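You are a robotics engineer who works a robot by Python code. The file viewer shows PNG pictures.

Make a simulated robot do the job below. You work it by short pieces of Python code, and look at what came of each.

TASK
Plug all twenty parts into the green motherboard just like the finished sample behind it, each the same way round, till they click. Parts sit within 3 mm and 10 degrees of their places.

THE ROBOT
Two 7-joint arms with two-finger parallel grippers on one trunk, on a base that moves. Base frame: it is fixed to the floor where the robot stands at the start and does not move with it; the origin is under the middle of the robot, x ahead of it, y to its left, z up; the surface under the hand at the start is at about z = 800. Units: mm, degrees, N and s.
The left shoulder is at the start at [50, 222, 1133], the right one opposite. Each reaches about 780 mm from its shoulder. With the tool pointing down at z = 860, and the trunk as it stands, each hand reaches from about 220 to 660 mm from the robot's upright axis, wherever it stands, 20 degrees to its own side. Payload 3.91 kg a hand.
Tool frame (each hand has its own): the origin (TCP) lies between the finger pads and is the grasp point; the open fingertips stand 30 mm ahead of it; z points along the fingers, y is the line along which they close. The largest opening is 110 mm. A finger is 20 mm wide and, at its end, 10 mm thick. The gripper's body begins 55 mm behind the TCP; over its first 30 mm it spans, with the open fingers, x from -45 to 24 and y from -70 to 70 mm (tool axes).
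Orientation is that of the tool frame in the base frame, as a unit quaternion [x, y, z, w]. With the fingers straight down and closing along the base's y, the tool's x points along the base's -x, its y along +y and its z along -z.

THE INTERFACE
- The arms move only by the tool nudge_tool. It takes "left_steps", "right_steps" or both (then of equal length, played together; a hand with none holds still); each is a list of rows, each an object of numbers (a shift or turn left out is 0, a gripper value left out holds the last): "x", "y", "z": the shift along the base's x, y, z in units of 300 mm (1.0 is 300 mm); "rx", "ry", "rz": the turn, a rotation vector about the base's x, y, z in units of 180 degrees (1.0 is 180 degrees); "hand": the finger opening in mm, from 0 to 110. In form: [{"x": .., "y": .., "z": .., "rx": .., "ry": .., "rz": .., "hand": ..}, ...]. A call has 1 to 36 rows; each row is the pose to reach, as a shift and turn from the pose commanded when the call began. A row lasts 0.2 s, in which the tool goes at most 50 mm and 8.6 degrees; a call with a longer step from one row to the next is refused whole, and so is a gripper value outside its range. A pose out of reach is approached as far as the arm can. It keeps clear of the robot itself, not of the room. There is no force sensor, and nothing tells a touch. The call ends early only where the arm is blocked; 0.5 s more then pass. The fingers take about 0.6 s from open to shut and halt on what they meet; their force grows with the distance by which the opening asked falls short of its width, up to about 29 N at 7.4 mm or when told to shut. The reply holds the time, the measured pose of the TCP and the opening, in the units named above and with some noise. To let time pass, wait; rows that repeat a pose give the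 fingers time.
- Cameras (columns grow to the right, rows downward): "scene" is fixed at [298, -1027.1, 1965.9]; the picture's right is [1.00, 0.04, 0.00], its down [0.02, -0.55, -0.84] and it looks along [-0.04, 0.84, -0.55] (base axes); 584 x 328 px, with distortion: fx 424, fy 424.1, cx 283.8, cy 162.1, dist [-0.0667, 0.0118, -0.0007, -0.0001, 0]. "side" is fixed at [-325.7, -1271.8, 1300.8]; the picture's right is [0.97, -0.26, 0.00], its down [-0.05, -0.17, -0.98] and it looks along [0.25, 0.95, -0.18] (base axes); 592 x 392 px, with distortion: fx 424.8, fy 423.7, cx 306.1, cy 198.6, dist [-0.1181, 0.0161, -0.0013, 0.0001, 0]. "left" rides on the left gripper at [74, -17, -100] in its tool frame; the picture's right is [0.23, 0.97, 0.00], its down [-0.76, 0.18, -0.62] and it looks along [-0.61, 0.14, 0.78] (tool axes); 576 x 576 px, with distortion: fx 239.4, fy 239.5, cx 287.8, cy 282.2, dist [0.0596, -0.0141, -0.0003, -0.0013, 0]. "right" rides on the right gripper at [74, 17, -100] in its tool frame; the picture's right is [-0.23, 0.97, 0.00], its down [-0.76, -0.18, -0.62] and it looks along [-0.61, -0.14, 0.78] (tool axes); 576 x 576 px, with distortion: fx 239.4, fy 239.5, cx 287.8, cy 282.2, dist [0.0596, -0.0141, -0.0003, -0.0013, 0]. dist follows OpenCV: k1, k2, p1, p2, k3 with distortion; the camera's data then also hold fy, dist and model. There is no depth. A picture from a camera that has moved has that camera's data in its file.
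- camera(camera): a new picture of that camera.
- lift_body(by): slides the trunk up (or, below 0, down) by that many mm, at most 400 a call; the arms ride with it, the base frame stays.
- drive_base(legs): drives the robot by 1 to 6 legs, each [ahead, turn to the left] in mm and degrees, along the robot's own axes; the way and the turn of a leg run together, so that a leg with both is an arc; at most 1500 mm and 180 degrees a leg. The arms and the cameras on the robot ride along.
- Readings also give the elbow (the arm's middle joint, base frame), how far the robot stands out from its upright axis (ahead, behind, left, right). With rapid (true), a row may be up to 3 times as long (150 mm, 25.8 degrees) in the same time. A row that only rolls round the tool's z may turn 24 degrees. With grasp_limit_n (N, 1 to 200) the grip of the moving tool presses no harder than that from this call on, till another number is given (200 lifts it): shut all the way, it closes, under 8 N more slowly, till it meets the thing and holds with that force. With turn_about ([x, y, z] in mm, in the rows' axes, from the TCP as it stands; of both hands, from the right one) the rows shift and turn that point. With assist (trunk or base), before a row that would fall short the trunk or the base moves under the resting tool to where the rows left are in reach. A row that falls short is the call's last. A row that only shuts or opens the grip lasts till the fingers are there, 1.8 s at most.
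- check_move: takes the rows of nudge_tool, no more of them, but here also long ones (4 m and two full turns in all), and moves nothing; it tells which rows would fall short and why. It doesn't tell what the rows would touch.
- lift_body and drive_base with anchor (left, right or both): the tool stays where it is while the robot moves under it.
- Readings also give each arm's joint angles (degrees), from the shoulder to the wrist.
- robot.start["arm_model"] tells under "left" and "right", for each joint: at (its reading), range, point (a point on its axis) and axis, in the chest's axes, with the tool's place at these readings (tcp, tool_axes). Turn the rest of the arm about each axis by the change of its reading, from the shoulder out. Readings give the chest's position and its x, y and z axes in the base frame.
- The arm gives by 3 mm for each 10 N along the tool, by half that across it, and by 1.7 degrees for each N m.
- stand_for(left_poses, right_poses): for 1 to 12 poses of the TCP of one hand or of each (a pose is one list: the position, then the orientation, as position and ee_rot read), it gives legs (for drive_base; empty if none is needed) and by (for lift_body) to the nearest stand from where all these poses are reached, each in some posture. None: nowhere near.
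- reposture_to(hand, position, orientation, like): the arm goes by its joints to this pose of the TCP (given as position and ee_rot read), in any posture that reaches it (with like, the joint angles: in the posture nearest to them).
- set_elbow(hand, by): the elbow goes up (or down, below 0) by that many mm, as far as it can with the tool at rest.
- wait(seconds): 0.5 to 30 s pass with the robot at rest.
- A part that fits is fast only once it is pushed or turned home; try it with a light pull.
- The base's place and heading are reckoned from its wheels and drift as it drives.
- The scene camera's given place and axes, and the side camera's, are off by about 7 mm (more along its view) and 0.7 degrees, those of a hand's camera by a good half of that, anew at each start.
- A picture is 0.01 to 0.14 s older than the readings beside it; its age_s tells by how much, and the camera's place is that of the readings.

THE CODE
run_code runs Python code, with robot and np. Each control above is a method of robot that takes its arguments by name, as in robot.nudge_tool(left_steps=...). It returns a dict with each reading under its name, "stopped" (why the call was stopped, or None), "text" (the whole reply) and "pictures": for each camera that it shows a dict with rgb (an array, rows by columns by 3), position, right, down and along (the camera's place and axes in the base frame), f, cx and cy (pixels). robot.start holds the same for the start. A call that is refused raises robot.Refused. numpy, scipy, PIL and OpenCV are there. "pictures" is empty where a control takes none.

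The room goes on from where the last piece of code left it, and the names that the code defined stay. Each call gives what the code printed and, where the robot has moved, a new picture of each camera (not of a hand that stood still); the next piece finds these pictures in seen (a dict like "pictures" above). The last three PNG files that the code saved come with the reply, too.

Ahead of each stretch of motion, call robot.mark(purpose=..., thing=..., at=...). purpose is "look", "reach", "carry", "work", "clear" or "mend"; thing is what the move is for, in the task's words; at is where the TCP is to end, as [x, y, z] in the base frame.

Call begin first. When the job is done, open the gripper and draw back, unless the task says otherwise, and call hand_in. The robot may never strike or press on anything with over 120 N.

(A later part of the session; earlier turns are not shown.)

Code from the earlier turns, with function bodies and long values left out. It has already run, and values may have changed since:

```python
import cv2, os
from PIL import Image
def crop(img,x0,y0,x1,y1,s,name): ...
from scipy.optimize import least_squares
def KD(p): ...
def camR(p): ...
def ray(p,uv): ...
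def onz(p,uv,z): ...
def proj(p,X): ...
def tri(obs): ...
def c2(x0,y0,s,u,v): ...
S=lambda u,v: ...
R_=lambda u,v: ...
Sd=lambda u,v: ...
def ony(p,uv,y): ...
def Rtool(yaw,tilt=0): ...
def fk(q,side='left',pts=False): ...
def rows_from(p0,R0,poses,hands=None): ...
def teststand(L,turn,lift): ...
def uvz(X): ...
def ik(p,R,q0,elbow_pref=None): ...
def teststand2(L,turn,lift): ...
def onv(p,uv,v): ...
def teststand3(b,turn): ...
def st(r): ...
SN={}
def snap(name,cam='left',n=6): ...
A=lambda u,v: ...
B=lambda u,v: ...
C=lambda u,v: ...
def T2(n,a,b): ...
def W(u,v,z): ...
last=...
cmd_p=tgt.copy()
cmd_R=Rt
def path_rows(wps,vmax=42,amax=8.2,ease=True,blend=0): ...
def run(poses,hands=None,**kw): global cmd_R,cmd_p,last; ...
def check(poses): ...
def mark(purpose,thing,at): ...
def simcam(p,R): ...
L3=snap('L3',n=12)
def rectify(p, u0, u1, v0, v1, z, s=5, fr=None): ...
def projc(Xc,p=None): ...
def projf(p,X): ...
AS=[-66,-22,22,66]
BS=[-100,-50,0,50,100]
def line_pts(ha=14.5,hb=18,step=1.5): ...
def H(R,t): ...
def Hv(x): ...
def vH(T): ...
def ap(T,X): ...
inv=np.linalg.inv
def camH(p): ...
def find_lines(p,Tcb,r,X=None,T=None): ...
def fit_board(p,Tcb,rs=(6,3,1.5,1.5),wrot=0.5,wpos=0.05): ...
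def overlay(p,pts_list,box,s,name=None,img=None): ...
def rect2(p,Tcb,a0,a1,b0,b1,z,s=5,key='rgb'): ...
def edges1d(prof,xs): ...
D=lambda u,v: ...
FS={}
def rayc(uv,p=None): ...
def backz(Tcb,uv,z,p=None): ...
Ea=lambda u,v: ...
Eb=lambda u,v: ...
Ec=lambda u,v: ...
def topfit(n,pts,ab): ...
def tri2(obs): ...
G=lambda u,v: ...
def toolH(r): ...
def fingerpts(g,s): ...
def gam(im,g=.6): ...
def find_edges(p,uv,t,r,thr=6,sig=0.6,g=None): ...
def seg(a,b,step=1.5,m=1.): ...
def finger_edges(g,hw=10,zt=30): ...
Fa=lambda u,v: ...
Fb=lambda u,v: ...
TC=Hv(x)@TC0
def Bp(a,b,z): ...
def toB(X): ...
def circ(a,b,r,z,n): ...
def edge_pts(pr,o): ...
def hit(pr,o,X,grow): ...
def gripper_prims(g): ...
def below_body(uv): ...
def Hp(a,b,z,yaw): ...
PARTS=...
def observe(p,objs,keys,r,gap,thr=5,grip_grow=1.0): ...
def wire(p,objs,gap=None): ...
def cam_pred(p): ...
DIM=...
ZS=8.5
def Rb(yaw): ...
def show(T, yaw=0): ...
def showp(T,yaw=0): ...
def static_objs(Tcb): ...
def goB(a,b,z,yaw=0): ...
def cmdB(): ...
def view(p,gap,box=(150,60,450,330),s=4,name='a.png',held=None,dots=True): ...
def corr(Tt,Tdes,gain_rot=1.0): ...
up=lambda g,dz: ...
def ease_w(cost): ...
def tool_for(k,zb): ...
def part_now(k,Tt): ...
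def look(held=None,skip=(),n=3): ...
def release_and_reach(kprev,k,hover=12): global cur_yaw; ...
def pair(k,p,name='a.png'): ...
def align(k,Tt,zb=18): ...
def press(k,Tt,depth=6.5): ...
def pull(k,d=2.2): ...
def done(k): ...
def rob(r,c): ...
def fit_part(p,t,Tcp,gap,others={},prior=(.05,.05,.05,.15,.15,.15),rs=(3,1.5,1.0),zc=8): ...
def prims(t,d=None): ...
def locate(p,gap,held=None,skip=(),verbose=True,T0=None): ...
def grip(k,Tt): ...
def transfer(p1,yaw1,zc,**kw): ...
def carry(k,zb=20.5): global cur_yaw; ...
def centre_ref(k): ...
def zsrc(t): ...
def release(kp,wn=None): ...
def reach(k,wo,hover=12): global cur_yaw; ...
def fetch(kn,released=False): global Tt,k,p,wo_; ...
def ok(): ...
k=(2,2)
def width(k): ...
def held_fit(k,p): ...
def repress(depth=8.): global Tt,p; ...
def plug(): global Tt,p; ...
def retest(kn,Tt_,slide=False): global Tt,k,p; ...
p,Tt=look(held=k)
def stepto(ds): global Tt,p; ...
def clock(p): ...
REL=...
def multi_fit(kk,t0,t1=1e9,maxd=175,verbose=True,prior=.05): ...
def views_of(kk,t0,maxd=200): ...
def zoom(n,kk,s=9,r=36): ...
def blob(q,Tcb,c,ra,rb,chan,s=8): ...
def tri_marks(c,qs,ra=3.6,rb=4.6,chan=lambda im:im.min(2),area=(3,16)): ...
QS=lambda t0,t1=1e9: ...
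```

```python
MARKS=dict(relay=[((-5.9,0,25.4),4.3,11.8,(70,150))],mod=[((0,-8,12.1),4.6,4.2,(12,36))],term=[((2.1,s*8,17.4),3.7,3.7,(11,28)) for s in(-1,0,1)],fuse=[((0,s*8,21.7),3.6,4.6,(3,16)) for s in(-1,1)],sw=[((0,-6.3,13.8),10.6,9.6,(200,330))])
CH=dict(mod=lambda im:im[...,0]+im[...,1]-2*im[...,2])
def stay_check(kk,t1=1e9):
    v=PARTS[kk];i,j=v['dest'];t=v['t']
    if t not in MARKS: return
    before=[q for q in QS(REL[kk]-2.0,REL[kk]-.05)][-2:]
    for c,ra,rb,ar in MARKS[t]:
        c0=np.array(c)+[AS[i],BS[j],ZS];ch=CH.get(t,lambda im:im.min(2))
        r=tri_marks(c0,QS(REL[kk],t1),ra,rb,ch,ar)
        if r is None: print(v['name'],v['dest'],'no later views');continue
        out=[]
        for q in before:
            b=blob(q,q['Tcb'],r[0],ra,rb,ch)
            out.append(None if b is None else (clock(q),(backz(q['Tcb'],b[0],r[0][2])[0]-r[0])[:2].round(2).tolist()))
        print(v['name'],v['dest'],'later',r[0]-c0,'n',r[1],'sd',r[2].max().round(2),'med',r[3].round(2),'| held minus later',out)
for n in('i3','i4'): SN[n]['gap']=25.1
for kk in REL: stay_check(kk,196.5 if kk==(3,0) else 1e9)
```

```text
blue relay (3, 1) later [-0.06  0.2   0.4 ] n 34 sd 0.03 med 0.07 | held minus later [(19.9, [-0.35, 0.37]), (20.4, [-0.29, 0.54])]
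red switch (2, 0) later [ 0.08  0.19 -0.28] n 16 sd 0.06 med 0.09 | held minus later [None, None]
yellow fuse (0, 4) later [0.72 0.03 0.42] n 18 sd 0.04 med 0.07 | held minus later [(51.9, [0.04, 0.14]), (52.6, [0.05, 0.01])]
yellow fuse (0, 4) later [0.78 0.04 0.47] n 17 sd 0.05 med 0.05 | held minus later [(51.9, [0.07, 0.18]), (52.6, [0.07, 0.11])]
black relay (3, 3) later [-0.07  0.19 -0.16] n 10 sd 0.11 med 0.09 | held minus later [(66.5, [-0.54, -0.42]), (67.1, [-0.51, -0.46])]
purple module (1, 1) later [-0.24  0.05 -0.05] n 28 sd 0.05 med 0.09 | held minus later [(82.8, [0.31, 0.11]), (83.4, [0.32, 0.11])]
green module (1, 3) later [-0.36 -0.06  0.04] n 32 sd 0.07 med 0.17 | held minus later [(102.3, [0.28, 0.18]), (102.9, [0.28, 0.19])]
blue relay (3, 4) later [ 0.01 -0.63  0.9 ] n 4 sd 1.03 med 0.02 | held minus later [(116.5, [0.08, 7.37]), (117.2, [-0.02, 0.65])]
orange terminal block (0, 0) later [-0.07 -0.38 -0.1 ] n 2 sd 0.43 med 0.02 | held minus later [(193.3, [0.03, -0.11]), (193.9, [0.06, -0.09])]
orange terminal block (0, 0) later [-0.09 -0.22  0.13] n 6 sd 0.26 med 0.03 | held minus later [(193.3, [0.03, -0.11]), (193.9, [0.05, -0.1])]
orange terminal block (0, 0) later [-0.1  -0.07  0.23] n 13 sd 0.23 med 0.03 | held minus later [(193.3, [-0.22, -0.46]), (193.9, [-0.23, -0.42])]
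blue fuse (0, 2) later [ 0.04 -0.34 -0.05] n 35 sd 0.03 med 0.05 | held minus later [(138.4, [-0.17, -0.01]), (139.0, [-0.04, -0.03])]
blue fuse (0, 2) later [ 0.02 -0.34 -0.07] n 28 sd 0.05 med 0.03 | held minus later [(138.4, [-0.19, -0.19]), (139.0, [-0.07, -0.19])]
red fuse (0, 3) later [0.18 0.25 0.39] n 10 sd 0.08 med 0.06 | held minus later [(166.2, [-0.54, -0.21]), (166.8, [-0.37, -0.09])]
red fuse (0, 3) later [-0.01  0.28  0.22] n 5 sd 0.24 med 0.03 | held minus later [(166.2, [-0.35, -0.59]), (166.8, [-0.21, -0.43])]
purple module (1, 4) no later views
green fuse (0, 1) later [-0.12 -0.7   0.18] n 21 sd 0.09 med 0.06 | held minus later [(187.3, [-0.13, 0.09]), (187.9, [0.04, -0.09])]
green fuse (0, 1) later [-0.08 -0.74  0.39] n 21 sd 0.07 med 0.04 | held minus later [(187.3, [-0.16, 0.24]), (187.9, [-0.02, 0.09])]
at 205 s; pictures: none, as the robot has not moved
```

```python
MK=dict(relay=[('rect',-5.9,0,2.6,10.1,25.4)],mod=[('circ',0,-8,2.6,12.1)],term=[('circ',2.1,s*8,2.4,17.4) for s in(-1,0,1)],
        fuse=[('rect',0,s*8,1.2,2.0,21.7) for s in(-1,1)],sw=[('rect',0,-6.2,8.7,7.5,13.5)],cap=[('circ',0,0,3.5,27.7)],buzz=[('circ',0,0,1.9,13.6)])
def mark_pts(t):
    X=[];T=[];N=[]
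    for q in MK[t]:
        if q[0]=='circ':
            x,tt=circ(*q[1:],16);X.append(x);T.append(tt)
        else:
            _,a,b,ha,hb,z=q
            for s in(-1,1):
                n=max(2,int(hb*1.2));X.append(np.c_[np.full(n,a+s*ha),b+np.linspace(-1,1,n)*max(hb-1.3,.4),np.full(n,z)]);T.append(np.tile([0,s*1.,0],(n,1)))
                n=max(2,int(ha*1.6));X.append(np.c_[a+np.linspace(-1,1,n)*max(ha-1.3,.3),np.full(n,b+s*hb),np.full(n,z)]);T.append(np.tile([-s*1.,0,0],(n,1)))
    X=np.vstack(X);T=np.vstack(T);return X,T,np.c_[T[:,1],-T[:,0],T[:,2]]
def mark_fit(t,T0,qs,x0=None,fixz=False):
    X,T,Nn=mark_pts(t);x=np.zeros(4) if x0 is None else np.r_[x0[:3],0.]
    O=[]
    for r in(2.,1.2):
        O=[]
        for q in qs:
            Tc=q['Tcb']@T0;Xc=ap(Tc,X+x[:3]);uv=projc(Xc)
            if Xc[:,2].min()<30 or np.linalg.norm(Xc[0])>215 or uv.min()<6 or uv.max()>569 or below_body(uv).any(): continue
            if hit(gripper_prims(q['gap']),TC[:3,3],ap(TC,Xc),.0).mean()>.1: continue
            good,m,n,b=find_edges(q,uv,projc(ap(Tc,X+x[:3]+T*.3))-uv,r,4)
            if good.mean()>.7: O.append((Tc,good,m[good],n[good]))
        if not O: return None
        xz=x[2]
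        f=lambda y:np.r_[np.concatenate([rob(((projc(ap(Tc,(X+y[:3]+Nn*y[3])[g_]))-m)*n).sum(1),.3) for Tc,g_,m,n in O]),(y[2]-xz)*(100 if fixz else .01)]
        s=least_squares(f,x);x=s.x
    return x,len(O),np.sqrt(np.diag(np.linalg.inv(s.jac.T@s.jac)))[2]*.3
def stay_check(kk,t1=1e9):
    v=PARTS[kk];i,j=v['dest'];t=v['t'];T0=Hp(AS[i],BS[j],ZS,0)
    before=QS(REL[kk]-2.0,REL[kk]-.05)[-2:]
    r=mark_fit(t,T0,QS(REL[kk],t1),fixz=(kk==(1,1)))
    if r is None: print(v['name'],'none');return
    out=[mark_fit(t,T0,[q],r[0],True) for q in before]
    print(f"{v['name']:22s}",v['dest'],'later',r[0][:3],'n',r[1],'sdz',r[2].round(2),'| pressed, pulled minus later',[None if o is None else (o[0]-r[0])[:2].round(2).tolist() for o in out])
for kk in REL: stay_check(kk,196.5 if kk==(3,0) else 1e9)
```

```text
blue relay             (3, 1) later [-0.07  0.17  0.38] n 33 sdz 0.01 | pressed, pulled minus later [[-0.16, -0.21], [-0.1, -0.07]]
red switch             (2, 0) later [0.19 0.29 0.2 ] n 14 sdz 0.03 | pressed, pulled minus later [[-0.05, -0.02], [-0.02, -0.02]]
blue capacitor         (2, 3) later [ 0.08 -0.62  0.1 ] n 20 sdz 0.02 | pressed, pulled minus later [[-0.24, -0.17], [-0.1, -0.04]]
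yellow fuse            (0, 4) later [ 0.71 -0.03  0.5 ] n 18 sdz 0.03 | pressed, pulled minus later [[0.11, 0.27], [0.12, 0.16]]
black relay            (3, 3) later [-0.08  0.07  0.28] n 10 sdz 0.03 | pressed, pulled minus later [[-0.12, -0.15], [-0.09, -0.14]]
purple module          (1, 1) later [-0.04 -0.18  0.1 ] n 28 sdz 0.04 | pressed, pulled minus later [[-0.05, 0.32], [-0.14, 0.36]]
green module           (1, 3) later [-0.17  0.05  0.14] n 30 sdz 0.03 | pressed, pulled minus later [[0.02, 0.07], [0.04, 0.1]]
blue relay             (3, 4) later [-0.13 -0.29  0.47] n 4 sdz 0.28 | pressed, pulled minus later [[-0.03, -0.12], [0.02, 0.01]]
orange terminal block  (0, 0) later [-0.12 -0.19  0.13] n 3 sdz 0.11 | pressed, pulled minus later [[-0.0, -0.11], [0.02, -0.1]]
blue fuse              (0, 2) later [ 0.02 -0.32 -0.03] n 28 sdz 0.03 | pressed, pulled minus later [[-0.17, -0.11], [-0.04, -0.14]]
black capacitor        (2, 2) later [-0.34  0.94  0.41] n 20 sdz 0.06 | pressed, pulled minus later [None, [0.35, -1.12]]
red fuse               (0, 3) later [0.03 0.31 0.49] n 5 sdz 0.13 | pressed, pulled minus later [[-0.48, -0.44], [-0.32, -0.31]]
purple module          (1, 4) later [-0.41  0.29  0.  ] n 1 sdz 0.0 | pressed, pulled minus later [[0.19, -0.24], [0.36, -0.17]]
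green fuse             (0, 1) later [-0.1  -0.68  0.32] n 21 sdz 0.05 | pressed, pulled minus later [[-0.13, 0.18], [0.02, -0.0]]
at 205 s; pictures: none, as the robot has not moved
```

```python
kk=(2,0);print([(a,b,c) for a,b,c,d in views_of(kk,152)])
Image.fromarray(np.vstack([np.hstack([zoom(n,kk,8,31) for n in('s56','s57','s58')]),np.hstack([zoom(n,kk,8,31) for n in('s69','s74','s94')])])).save('a.png')
T0=Hp(22,0,ZS,0)
for n in('s57','s58'): print(n,show(SN[n]['Tbt'],-180),mark_fit('cap',T0,[SN[n]],np.array([0,0,.4]),True))
```

```text
[('s56', 152.0, 140), ('s57', 152.7, 141), ('s58', 153.5, 142), ('s59', 159.8, 196), ('s66', 170.5, 171), ('s68', 174.7, 192), ('s69', 176.2, 185), ('s70', 176.8, 185), ('s71', 177.4, 187), ('s74', 185.3, 170), ('s75', 185.8, 167), ('s76', 187.3, 161), ('s77', 187.9, 161), ('s78', 188.6, 162), ('s86', 196.3, 136), ('s87', 196.9, 135), ('s88', 197.4, 137), ('s89', 198.2, 147), ('s90', 199.6, 135), ('s91', 200.4, 136), ('s92', 201.2, 144), ('s93', 202.1, 139), ('s94', 202.8, 135), ('s95', 203.6, 135), ('s96', 204.2, 135), ('s97', 204.5, 135), ('s98', 205.1, 137)]
s57 [22.02  0.14 42.71  0.21  0.11 -0.1 ] (array([-0.  , -0.19,  0.4 ,  0.03]), 1, np.float64(0.002999999999999998))
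s58 [20.67  0.2  44.9   0.15  0.44 -0.07] (array([-0.12,  0.78,  0.4 ,  0.14]), 1, np.float64(0.002999999999999998))
at 205 s; pictures: a.png
```

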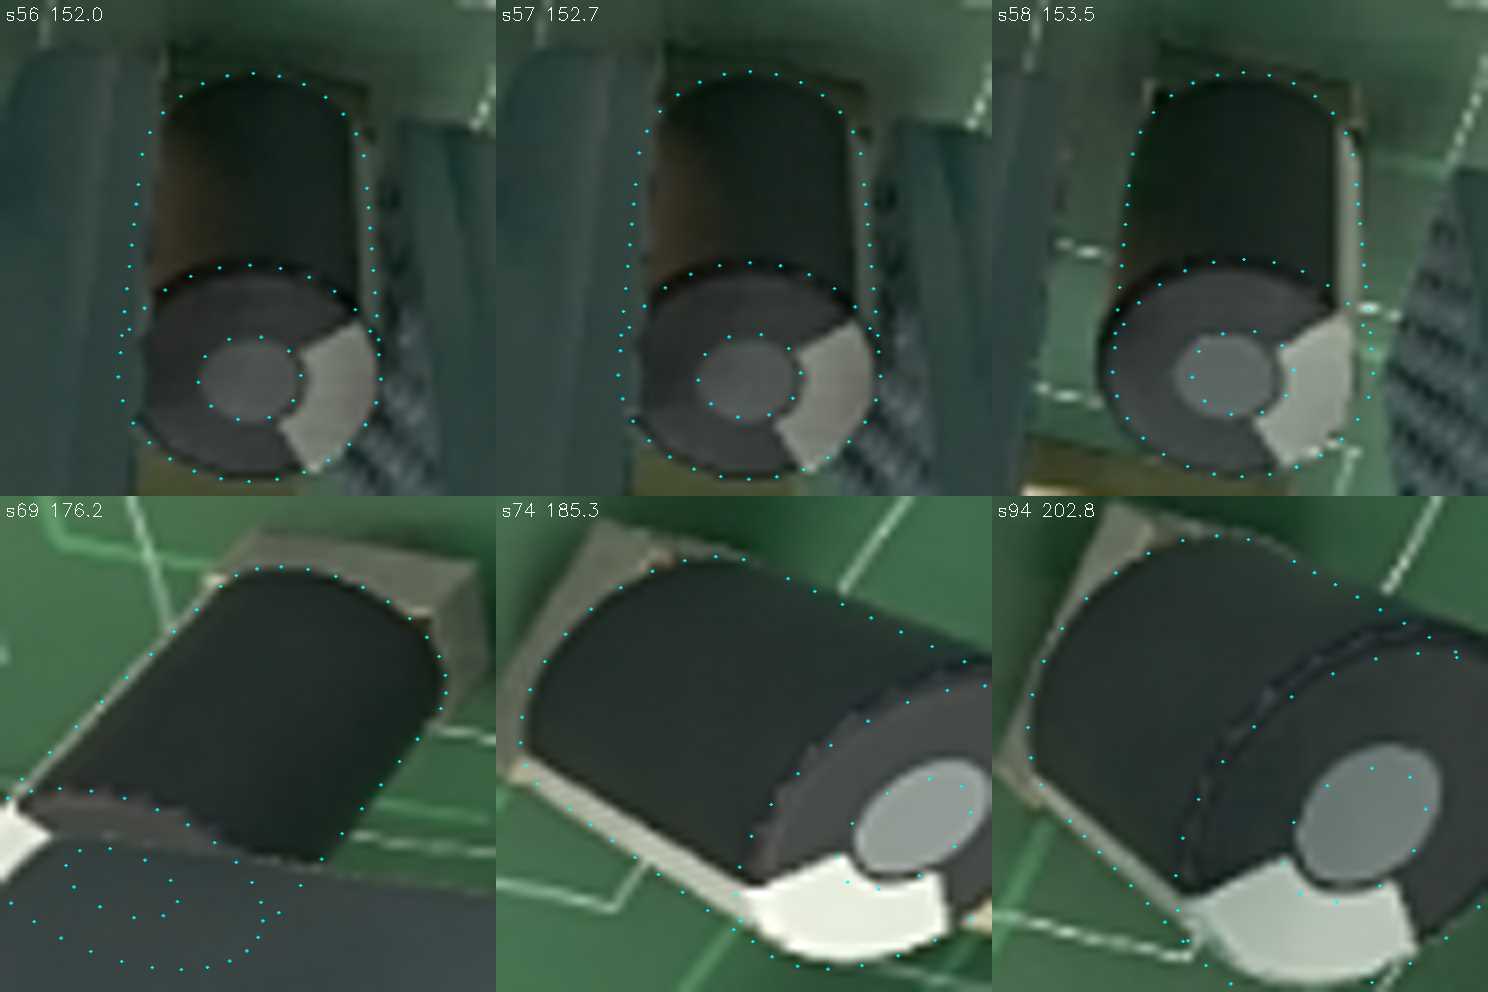

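```python
def pull(k,T=None):
    v=PARTS[k];T=T or (1.3 if v['t']=='mod' else 1.8)
    off=.5*(.9+v['off']);zc=Tt[2,3]-off+T;dz=zc-cmdB()[2,3];g=(cmd_p+[0,0,dz],cmd_R)
    run([up(g,-2.5),up(g,-.5),g])
    p,T_=look(held=k);pn=part_now(k,T_);print('pulled: part',pn,'rose',round(pn[2]-v['zp'],2),'give',(T_[:3,3]-cmdB()[:3,3]))
    v['rose']=pn[2]-v['zp'];v['zf']=pn[2];v['pp']=p
    return p,T_
def repress(depth=7.):
    global p,Tt
    v=PARTS[k];g=v['g'];mark('mend',v['name'],g[0])
    run([up(g,7),up(g,12)])
    p,Tt=look(held=k);print('clear: part',part_now(k,Tt));v['off']=Tt[2,3]-cmdB()[2,3]
    p,Tt=press(k,Tt,depth);pair(k,p,'b.png')
    if v['zp']<9.4: p,Tt=pull(k)
def plug():
    global p,Tt
    pn=part_now(k,Tt)
    if np.abs(pn[:2]).max()>1.3: p,Tt=align(k,Tt)
    PARTS[k]['off']=Tt[2,3]-cmdB()[2,3]
    p,Tt=press(k,Tt,7.);pair(k,p,'b.png')
    if PARTS[k]['zp']<9.4: p,Tt=pull(k)
def stayed(k):
    v=PARTS[k];T0=Hp(*v['x']);o=[mark_fit(v['t'],T0,[q],np.array([0,0,.2]),True) for q in(v['pp'],v['rp'])]
    print('  top mark pulled / released',[None if a is None else a[0][:2] for a in o])
repress()
if ok(): wo_=release(k);stayed(k)
```

```text
t 205.8 cmd [498.91 269.95 863.93] err [ 0.64  1.48 -1.63] rot [-0.3  -0.19  0.08] gap 18.9 q [  66   59 -104  131   56  -73  -12] 
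  locate: lines 637 edges 11 med 0.08 vision-reading [ 0.52  1.6  -0.03 -0.07  0.03  0.08] sd 0.04
clear: part [-0.59 -0.66 21.22 -0.14 -0.12 -0.04]
t 207.3 cmd [499.57 270.52 844.21] err [-0.17  1.48  6.39] rot [-0.12 -0.16  0.05] gap 18.9 q [  65   57 -106  128   55  -71  -12] 
  locate: lines 590 edges 74 med 0.07 vision-reading [ 1.18  1.99 -0.4  -0.    0.1   0.04] sd 0.04
pressed: part [ 0.01 -0.    8.49  0.2  -0.01 -0.01] give [0.31 2.83 7.81]
  shift in hand [ 0.01 -0.   -0.01 -0.18  0.    0.  ]
t 208.1 cmd [499.57 270.52 852.46] err [-0.17  1.48 -1.86] rot [-0.12 -0.16  0.05] gap 18.9 q [  65   57 -106  128   55  -71  -12] 
  locate: lines 598 edges 74 med 0.07 vision-reading [ 1.25  2.04 -0.36 -0.    0.1   0.04] sd 0.04
pulled: part [0.   0.   8.48 0.22 0.06 0.03] rose -0.01 give [ 0.33  2.83 -0.45]
t 208.8 cmd [499.57 270.52 852.46] err [ 0.38 -1.06  1.04] rot [-0.12 -0.16  0.05] gap 29.8 q [  65   58 -106  129   55  -71  -12] 
  locate: lines 576 edges 4 med 0.07 vision-reading [-0.05  3.75 -0.61  0.    0.07  0.11] sd 0.04
  sprang up 2.31
  top mark pulled / released [array([-0.04, -0.17]), array([-0.11, -0.15])]
at 209 s; pictures: scene, left, side, b.png
```

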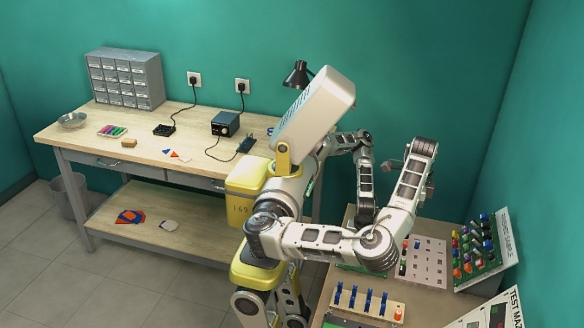

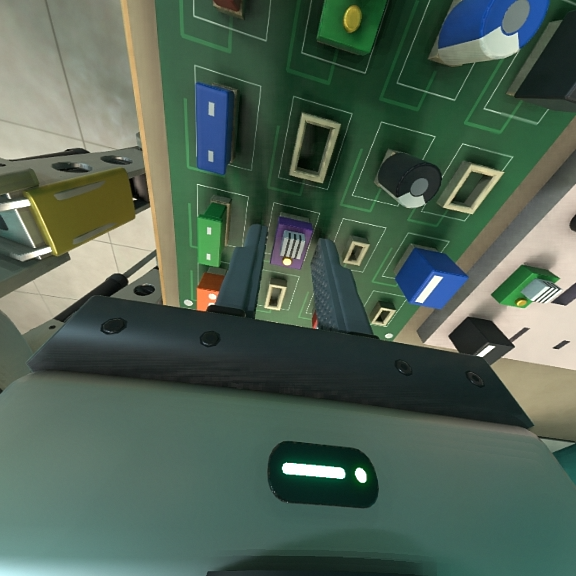

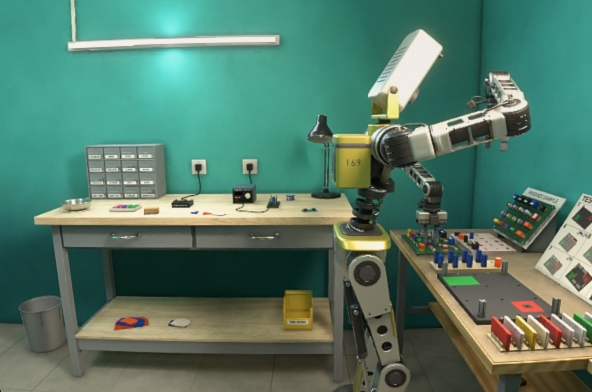

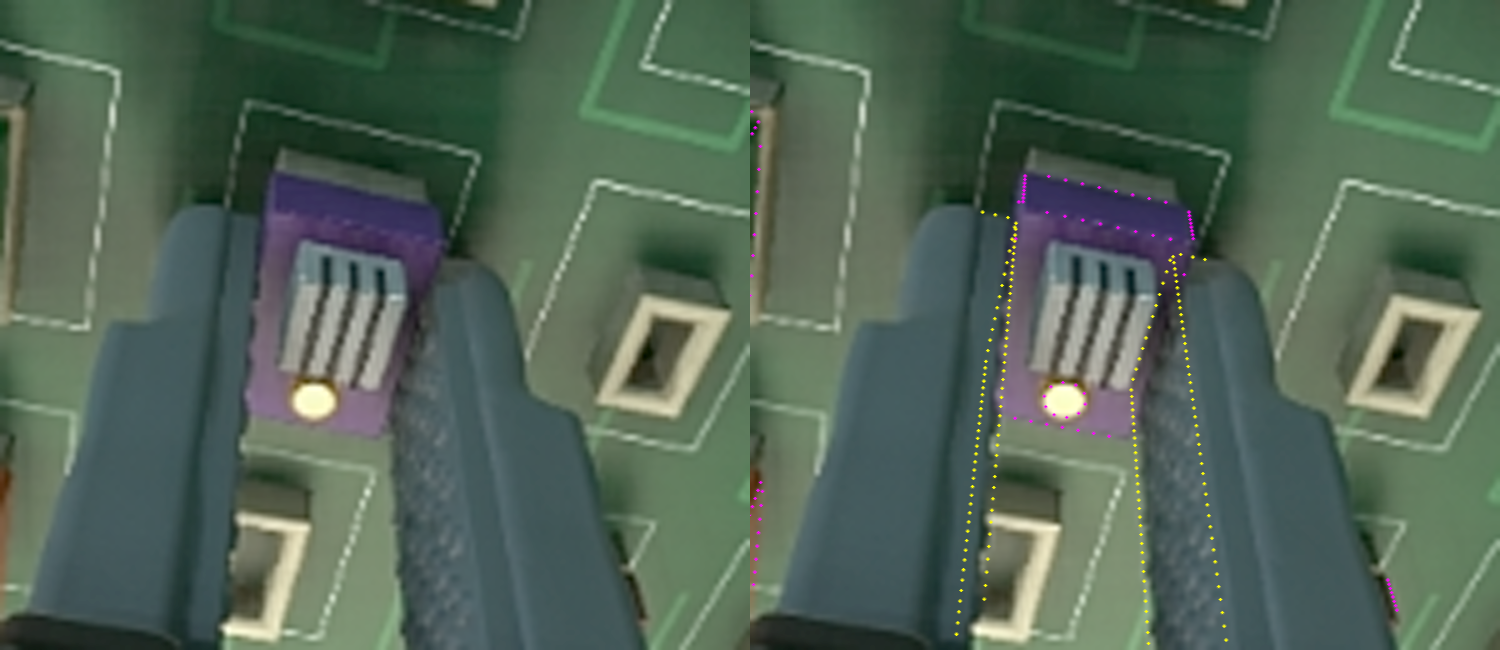

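```python
REL[(3,0)]=last['clock']
def fetch(kn,released=False):
    global k,p,Tt,wo_
    if not released:
        assert ok()
        wo_=release(k,width(kn)+12);REL[k]=last['clock'];stayed(k)
        if PARTS[k]['spring']<.5: print('PULL WAS SLACK');return
    k=kn;print('====',k,PARTS[k]['name'],'->',PARTS[k]['dest'])
    p,Tt=reach(k,wo_)
    assert np.abs(Tt[:2,3]-PARTS[k]['x'][:2]).max()<3.5
    p,Tt=grip(k,Tt);centre_ref(k)
    p,Tt=carry(k);pair(k,p)
fetch((1,3),released=True)
```

```text
==== (1, 3) blue capacitor -> (2, 1)
t 212.7 cmd [711.46 370.88 858.6 ] err [ 0.51  0.21 -0.6 ] rot [-0.2   0.26  0.02] gap 29.8 q [ 68  48 -89  79  78 -72  32] 
  locate: lines 24 edges 512 med 0.11 vision-reading [-0.3   0.27 -0.35 -0.18  0.08 -0.  ] sd 0.05
tool [187.63  49.63  48.74  -0.45   0.19   0.03] want [187.68  49.76] offset [-0.85  0.87  0.84]
t 214.0 cmd [711.51 371.   846.86] err [-0.92 -1.    0.04] rot [-0.18  0.15  0.16] gap 16.8 q [ 68  47 -92  78  78 -69  32] 
  locate: lines 18 edges 412 med 0.12 vision-reading [-1.33  0.82  1.02 -0.26 -0.02  0.07] sd 0.05
tool [188.12  48.96  36.65   0.17  -0.17   0.06] want [187.68  49.76] gap 16.8 width 17.6 part in tool [ 0.53  0.7  32.91]
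  held fit [-0.01 -0.12  0.48  0.03  0.06 -0.  ] 35
t 220.1 cmd [541.86 272.25 864.01] err [0.03 0.42 0.49] rot [-0.24 -0.08 -0.12] gap 16.8 q [  74   55 -109  123   63  -69 -106] 
  locate: lines 739 edges 14 med 0.09 vision-reading [ 2.64  0.15  0.79  0.15 -0.03  0.07] sd 0.03
tool [ 21.23 -49.48  54.71  -0.    -0.2    0.39] offset [1.56 1.72 1.4 ] part [-0.12  0.33 21.8  -0.   -0.37  0.39]
  shift in hand [ 0.01 -0.11  0.42  0.   -0.58  0.  ]
at 220 s; pictures: scene, left, side, a.png
```

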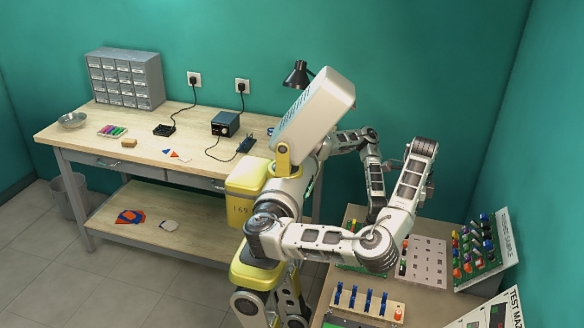

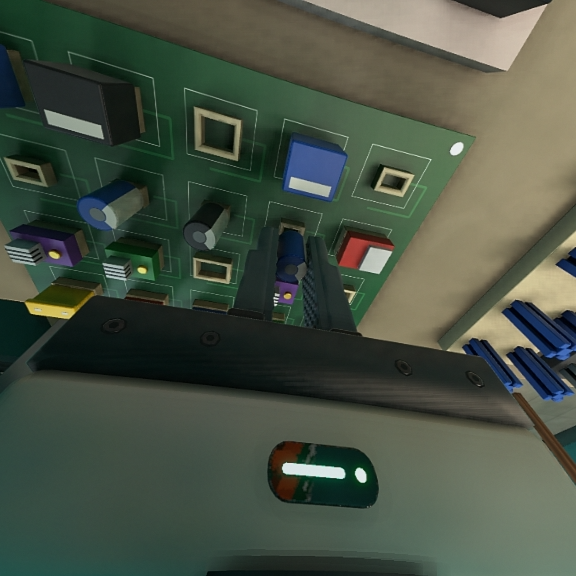

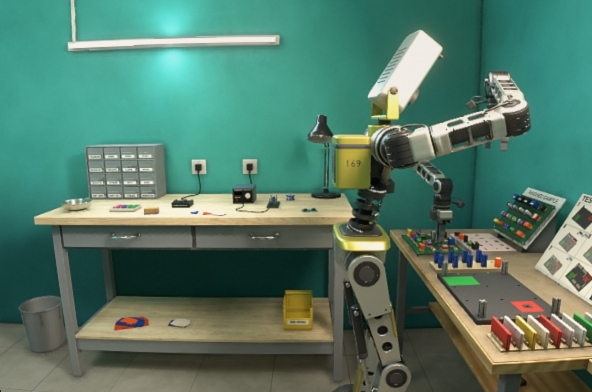

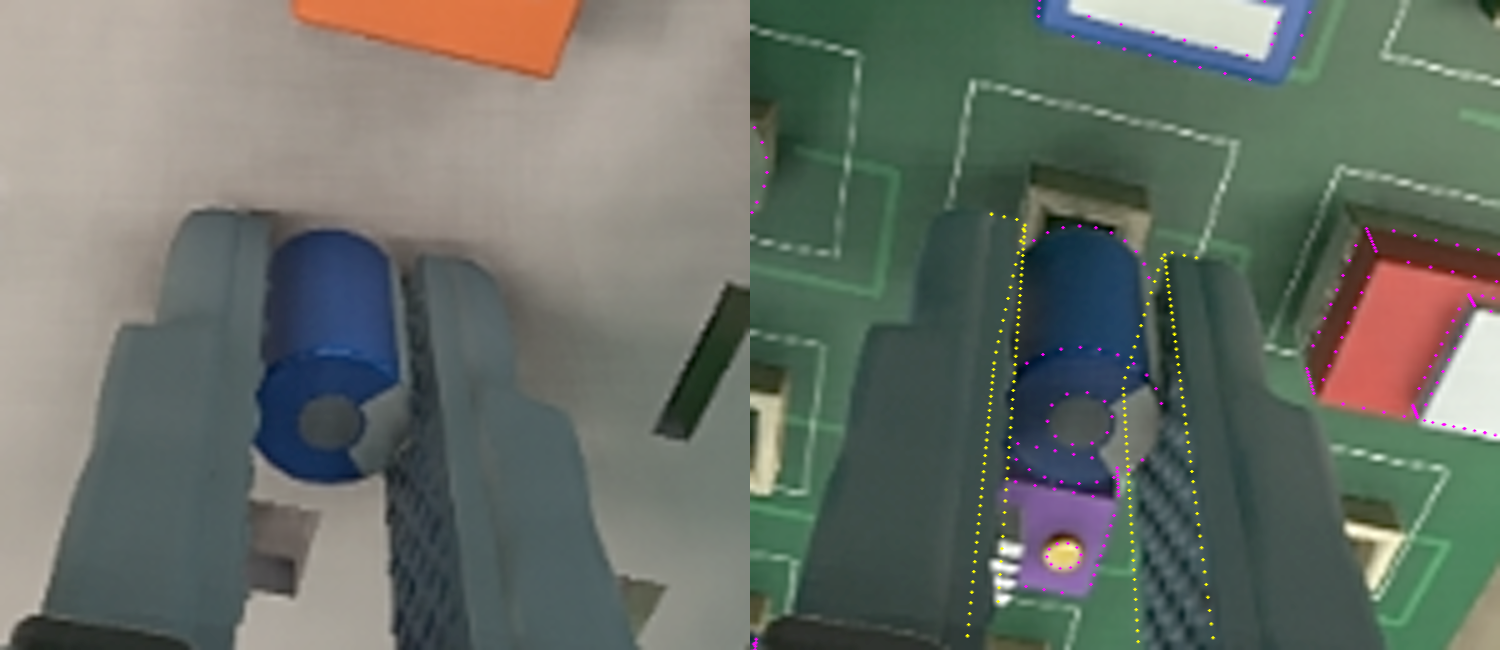

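```python
v=PARTS[k];v['off']=Tt[2,3]-cmdB()[2,3]
g=corr(Tt,tool_for(k,ZS));v['g']=g;mark('work',v['name'],g[0])
def stepto(ds):
    global p,Tt
    run([up(v['g'],d) for d in ds]);p,Tt=look(held=k);pn=part_now(k,Tt)
    o=mark_fit(v['t'],Hp(AS[v['dest'][0]],BS[v['dest'][1]],ZS,0),[p],np.array([0,0,pn[2]-ZS]),True)
    print('   >>> cmd',ds[-1],'part',pn,'give',(Tt[:3,3]-cmdB()[:3,3]),'mark',None if o is None else o[0][:2],'in hand',held_fit(k,p)-v['ref']);return pn[2]
stepto([8.5,5,2,1]);stepto([-2]);stepto([-5,-6.5]);v['zp']=stepto([-9.5,-9.5])
```

```text
t 221.2 cmd [542.2  271.92 851.71] err [-0.01  0.4   2.39] rot [ 0.04 -0.15 -0.09] gap 16.8 q [  73   54 -109  121   63  -68 -107] 
  locate: lines 670 edges 6 med 0.09 vision-reading [ 3.26  0.92  0.95  0.15 -0.06  0.12] sd 0.03
   >>> cmd 1 part [ 0.33  0.09 11.86  0.22  0.04  0.05] give [1.92 1.69 3.76] mark [-0.11 -0.51] in hand [ 0.   -0.03 -0.02 -0.02 -0.41  0.  ]
t 221.6 cmd [542.2  271.92 848.71] err [ 0.28 -0.34  2.89] rot [ 0.04 -0.15 -0.09] gap 16.8 q [  72   54 -109  121   62  -68 -107] 
  locate: lines 648 edges 0 med 0.09 vision-reading [ 1.78 -0.03 -0.75  0.12 -0.05  0.17] sd 0.03
   >>> cmd -2 part [ 0.34 -0.17  8.85  0.2   0.04  0.04] give [1.92 1.44 3.75] mark [-0.09 -0.76] in hand [ 0.   -0.18  0.05 -0.02 -0.54  0.  ]
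t 222.1 cmd [542.2  271.92 844.21] err [ 0.21 -0.47  6.89] rot [ 0.04 -0.15 -0.09] gap 16.8 q [  72   54 -109  120   62  -68 -107] 
  locate: lines 644 edges 0 med 0.09 vision-reading [ 1.82  0.01 -0.77  0.11 -0.01  0.16] sd 0.03
   >>> cmd -6.5 part [ 0.34 -0.24  8.34  0.25  0.02  0.04] give [1.92 1.34 7.73] mark [-0.08 -0.82] in hand [ 0.   -0.12  0.11 -0.01 -0.55  0.  ]
t 222.6 cmd [542.2  271.92 841.21] err [ 0.43 -0.51 10.69] rot [ 0.16 -0.16 -0.09] gap 16.8 q [  72   54 -109  120   62  -68 -107] 
  locate: lines 644 edges 0 med 0.09 vision-reading [ 2.83  1.36  0.55  0.11 -0.09  0.02] sd 0.03
   >>> cmd -9.5 part [ 0.36 -0.26  8.26  0.32  0.03  0.02] give [ 1.94  1.27 10.66] mark [-0.07 -0.88] in hand [ 0.   -0.23 -0.15 -0.02 -1.01  0.  ]
at 223 s; pictures: scene, left, side
```

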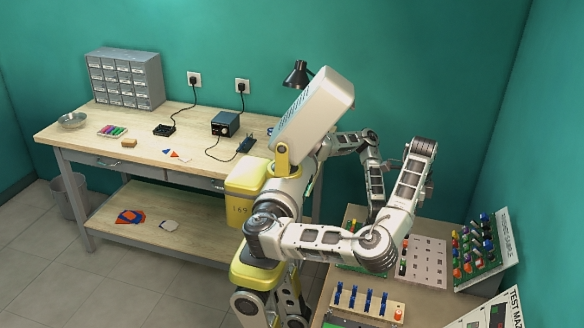

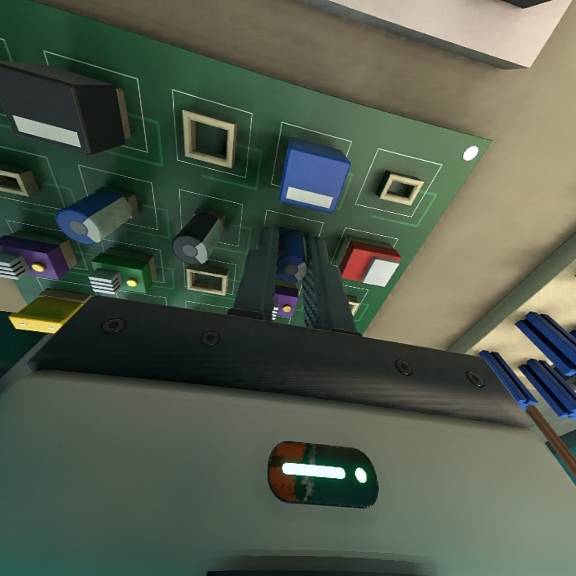

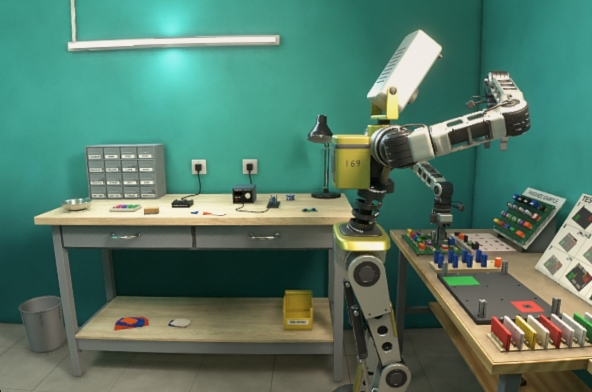

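```python
p,Tt=pull(k,1.4)
if ok(): fetch((0,0))
```

```text
t 223.3 cmd [542.2  271.92 852.12] err [ 0.45 -0.2  -0.02] rot [-0.05 -0.02  0.04] gap 16.8 q [  72   54 -109  121   62  -68 -107] 
  locate: lines 642 edges 0 med 0.09 vision-reading [ 3.39  0.25  1.17  0.07 -0.    0.06] sd 0.03
pulled: part [ 0.32 -0.21  8.37 -0.01  0.05  0.01] rose 0.11 give [ 1.91  1.52 -0.14]
t 223.9 cmd [542.2  271.92 852.12] err [-0.67  0.96 -0.22] rot [-0.17 -0.    0.04] gap 27.7 q [  72   54 -109  121   62  -68 -107] 
  locate: lines 623 edges 0 med 0.08 vision-reading [ 2.61 -0.97  0.08  0.17 -0.04  0.07] sd 0.03
  sprang up 1.21
  top mark pulled / released [array([ 0.17, -0.6 ]), array([ 0.11, -0.57])]
==== (0, 0) black relay -> (3, 2)
t 230.0 cmd [666.48 221.61 858.6 ] err [ 0.69 -0.01  0.2 ] rot [ 0.02  0.11 -0.03] gap 36.9 q [ 64  36 -87  92  68 -79  57] 
  locate: lines 225 edges 332 med 0.1 vision-reading [-1.09  1.53  0.06 -0.21 -0.06  0.04] sd 0.06
tool [144.08 -99.66  49.78  -0.16   0.09  -0.46] want [143.88 -99.86] offset [-0.6   1.2   1.88]
t 231.4 cmd [666.28 221.41 845.82] err [-0.71 -0.84 -1.32] rot [ 0.04 -0.35 -0.15] gap 25.1 q [ 62  35 -87  91  66 -77  57] 
  locate: lines 172 edges 244 med 0.09 vision-reading [-1.13  0.96  1.27 -0.24 -0.04  0.06] sd 0.08
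tool [ 143.77 -100.39   35.56    0.05   -0.35   -0.04] want [143.88 -99.86] gap 25.1 width 25.3 part in tool [ 0.09  0.51 31.82]
  held fit [ 0.01 -0.07 -0.18 -0.05  0.03  0.01] 49
t 233.6 cmd [588.98 321.78 862.02] err [ 0.51  0.07 -0.52] rot [0.13 0.1  0.13] gap 25.1 q [ 59  60 -87 112  66 -74  55] 
  locate: lines 730 edges 56 med 0.07 vision-reading [-0.84  0.56 -0.73 -0.05 -0.02  0.04] sd 0.03
tool [66.77 -0.72 52.39 -0.06  0.04  0.05] offset [0.38 0.58 1.06] part [ 0.66 -0.56 20.56 -0.06  0.4   0.04]
  shift in hand [-0.    0.09 -0.18  0.02  0.3  -0.  ]
at 234 s; pictures: scene, left, side, a.png
```

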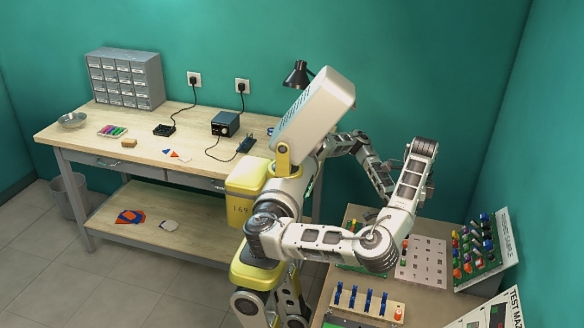

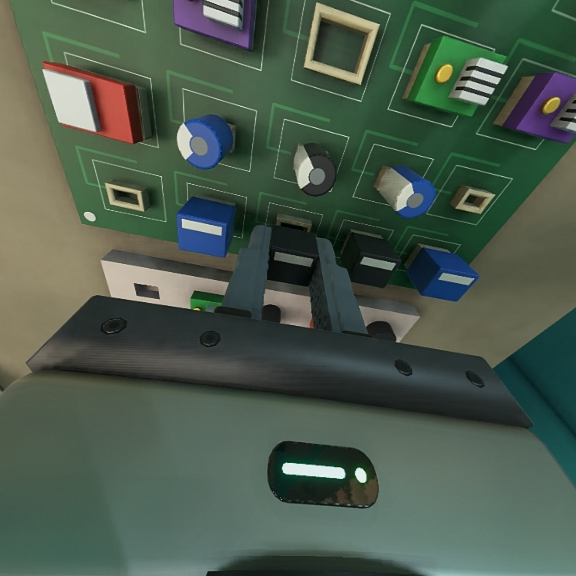

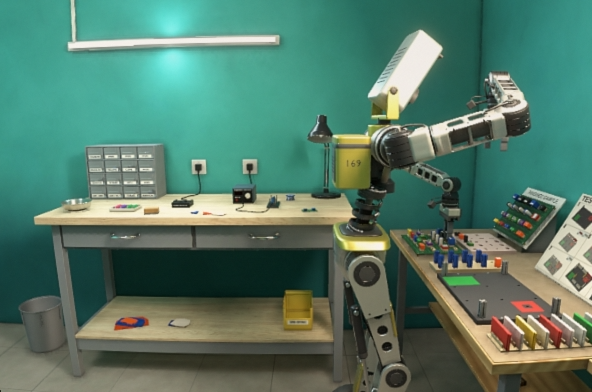

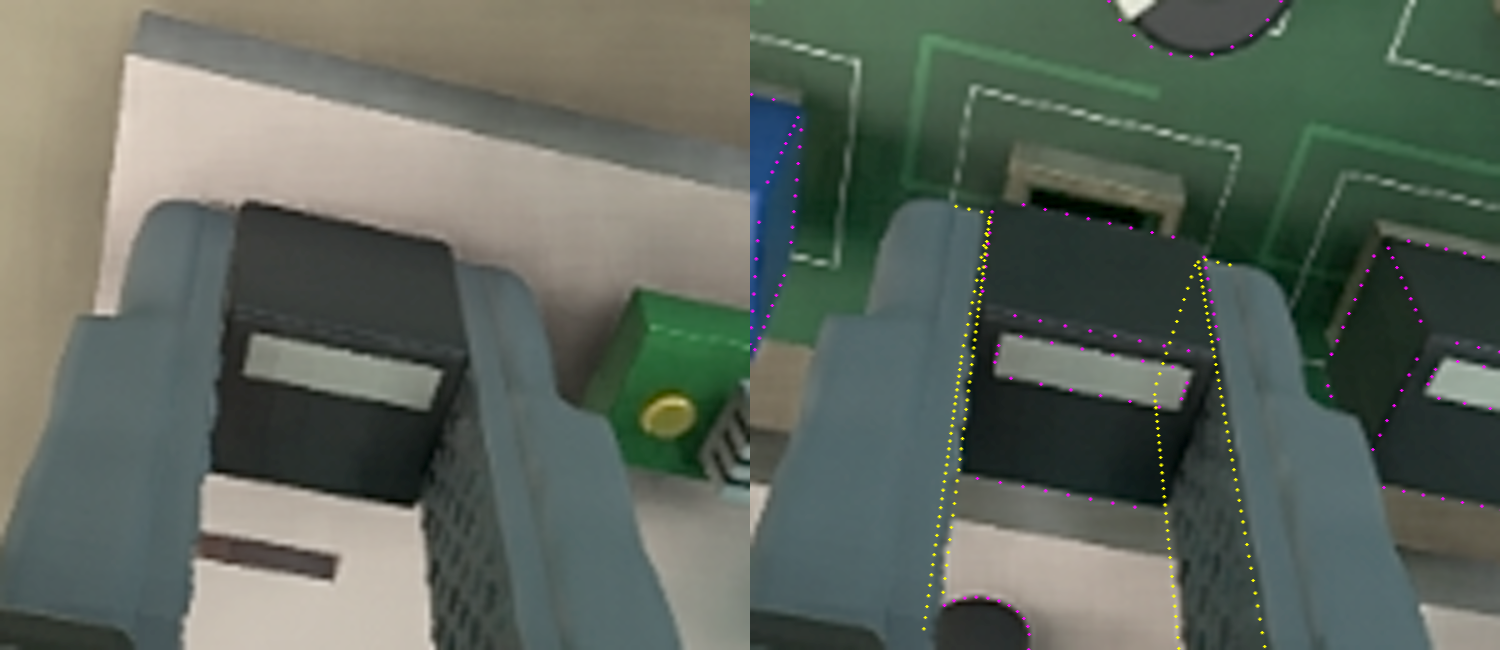

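```python
def plug():
    global p,Tt
    pn=part_now(k,Tt)
    if np.abs(pn[:2]).max()>1.3: p,Tt=align(k,Tt)
    PARTS[k]['off']=Tt[2,3]-cmdB()[2,3]
    p,Tt=press(k,Tt,7.5);pair(k,p,'b.png')
    if PARTS[k]['zp']<9.4: p,Tt=pull(k,dict(relay=1.7,term=1.6).get(PARTS[k]['t'],1.3))
plug()
if ok(): fetch((0,1))
```

```text
t 235.1 cmd [588.11 322.31 842.46] err [ 0.9  -1.    8.24] rot [ 0.22 -0.09  0.06] gap 25.1 q [ 57  59 -87 111  64 -73  55] 
  locate: lines 678 edges 37 med 0.07 vision-reading [-1.94  0.46  0.55 -0.09  0.04  0.05] sd 0.03
pressed: part [ 0.04 -0.06  8.39  0.08 -0.16  0.02] give [0.33 0.47 8.45]
  shift in hand [ 0.    0.08  0.01  0.03 -0.08 -0.  ]
t 235.9 cmd [588.11 322.31 851.63] err [ 0.9  -1.   -0.93] rot [ 0.1  -0.07  0.06] gap 25.1 q [ 57  59 -87 111  64 -73  55] 
  locate: lines 680 edges 37 med 0.07 vision-reading [-1.97  0.38  0.57 -0.08  0.04  0.05] sd 0.03
pulled: part [ 0.03 -0.04  8.43 -0.01 -0.11  0.  ] rose 0.04 give [ 0.34  0.54 -0.68]
t 236.5 cmd [588.11 322.31 851.63] err [ 0.68 -0.13 -1.13] rot [ 0.1  -0.07  0.06] gap 35.1 q [ 57  60 -87 112  64 -73  55] 
  locate: lines 689 edges 34 med 0.07 vision-reading [-1.2   0.79  0.39 -0.11  0.05  0.06] sd 0.03
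  sprang up 1.02
  top mark pulled / released [array([-0.24,  0.01]), array([-0.22,  0.01])]
==== (0, 1) green module -> (1, 2)
t 238.8 cmd [666.84 271.49 857.1 ] err [0.33 0.01 1.7 ] rot [-0.23  0.03  0.  ] gap 40.3 q [ 64  43 -87  94  70 -76  52] 
  locate: lines 210 edges 349 med 0.08 vision-reading [ 0.33  0.32 -0.14 -0.15  0.04  0.1 ] sd 0.05
tool [144.96 -50.58  48.33  -0.3   -0.12  -0.03] want [143.84 -49.98] offset [0.32 0.4  1.93]
t 240.1 cmd [665.73 272.1  844.27] err [1.79 1.24 0.93] rot [-0.07  0.05 -0.25] gap 26.9 q [ 62  42 -87  92  68 -75  51] 
  locate: lines 187 edges 281 med 0.07 vision-reading [-0.46  0.16  0.46 -0.09  0.02  0.1 ] sd 0.04
tool [143.71 -49.55  35.41   0.04   0.02  -0.07] want [143.84 -49.98] gap 26.9 width 27.9 part in tool [-0.15 -0.45 31.67]
  held fit [-0.   -0.03  0.01 -0.    0.95 -0.  ] 29
t 242.8 cmd [500.95 322.47 861.87] err [ 1.24 -0.16  1.23] rot [-0.23  0.03 -0.22] gap 26.9 q [ 54  70 -91 129  57 -72  64] 
  locate: lines 713 edges 0 med 0.08 vision-reading [ 1.63 -0.04 -0.66 -0.15  0.09  0.07] sd 0.03
tool [-20.6   -0.03  53.54  -0.27  -0.02  -0.07] offset [1.03 1.27 2.38] part [ 1.56  0.02 21.88 -0.27 -0.04 -0.07]
  shift in hand [ 0.    0.19 -0.11  0.01  0.02 -0.01]
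at 243 s; pictures: scene, left, side, b.png, a.png
```

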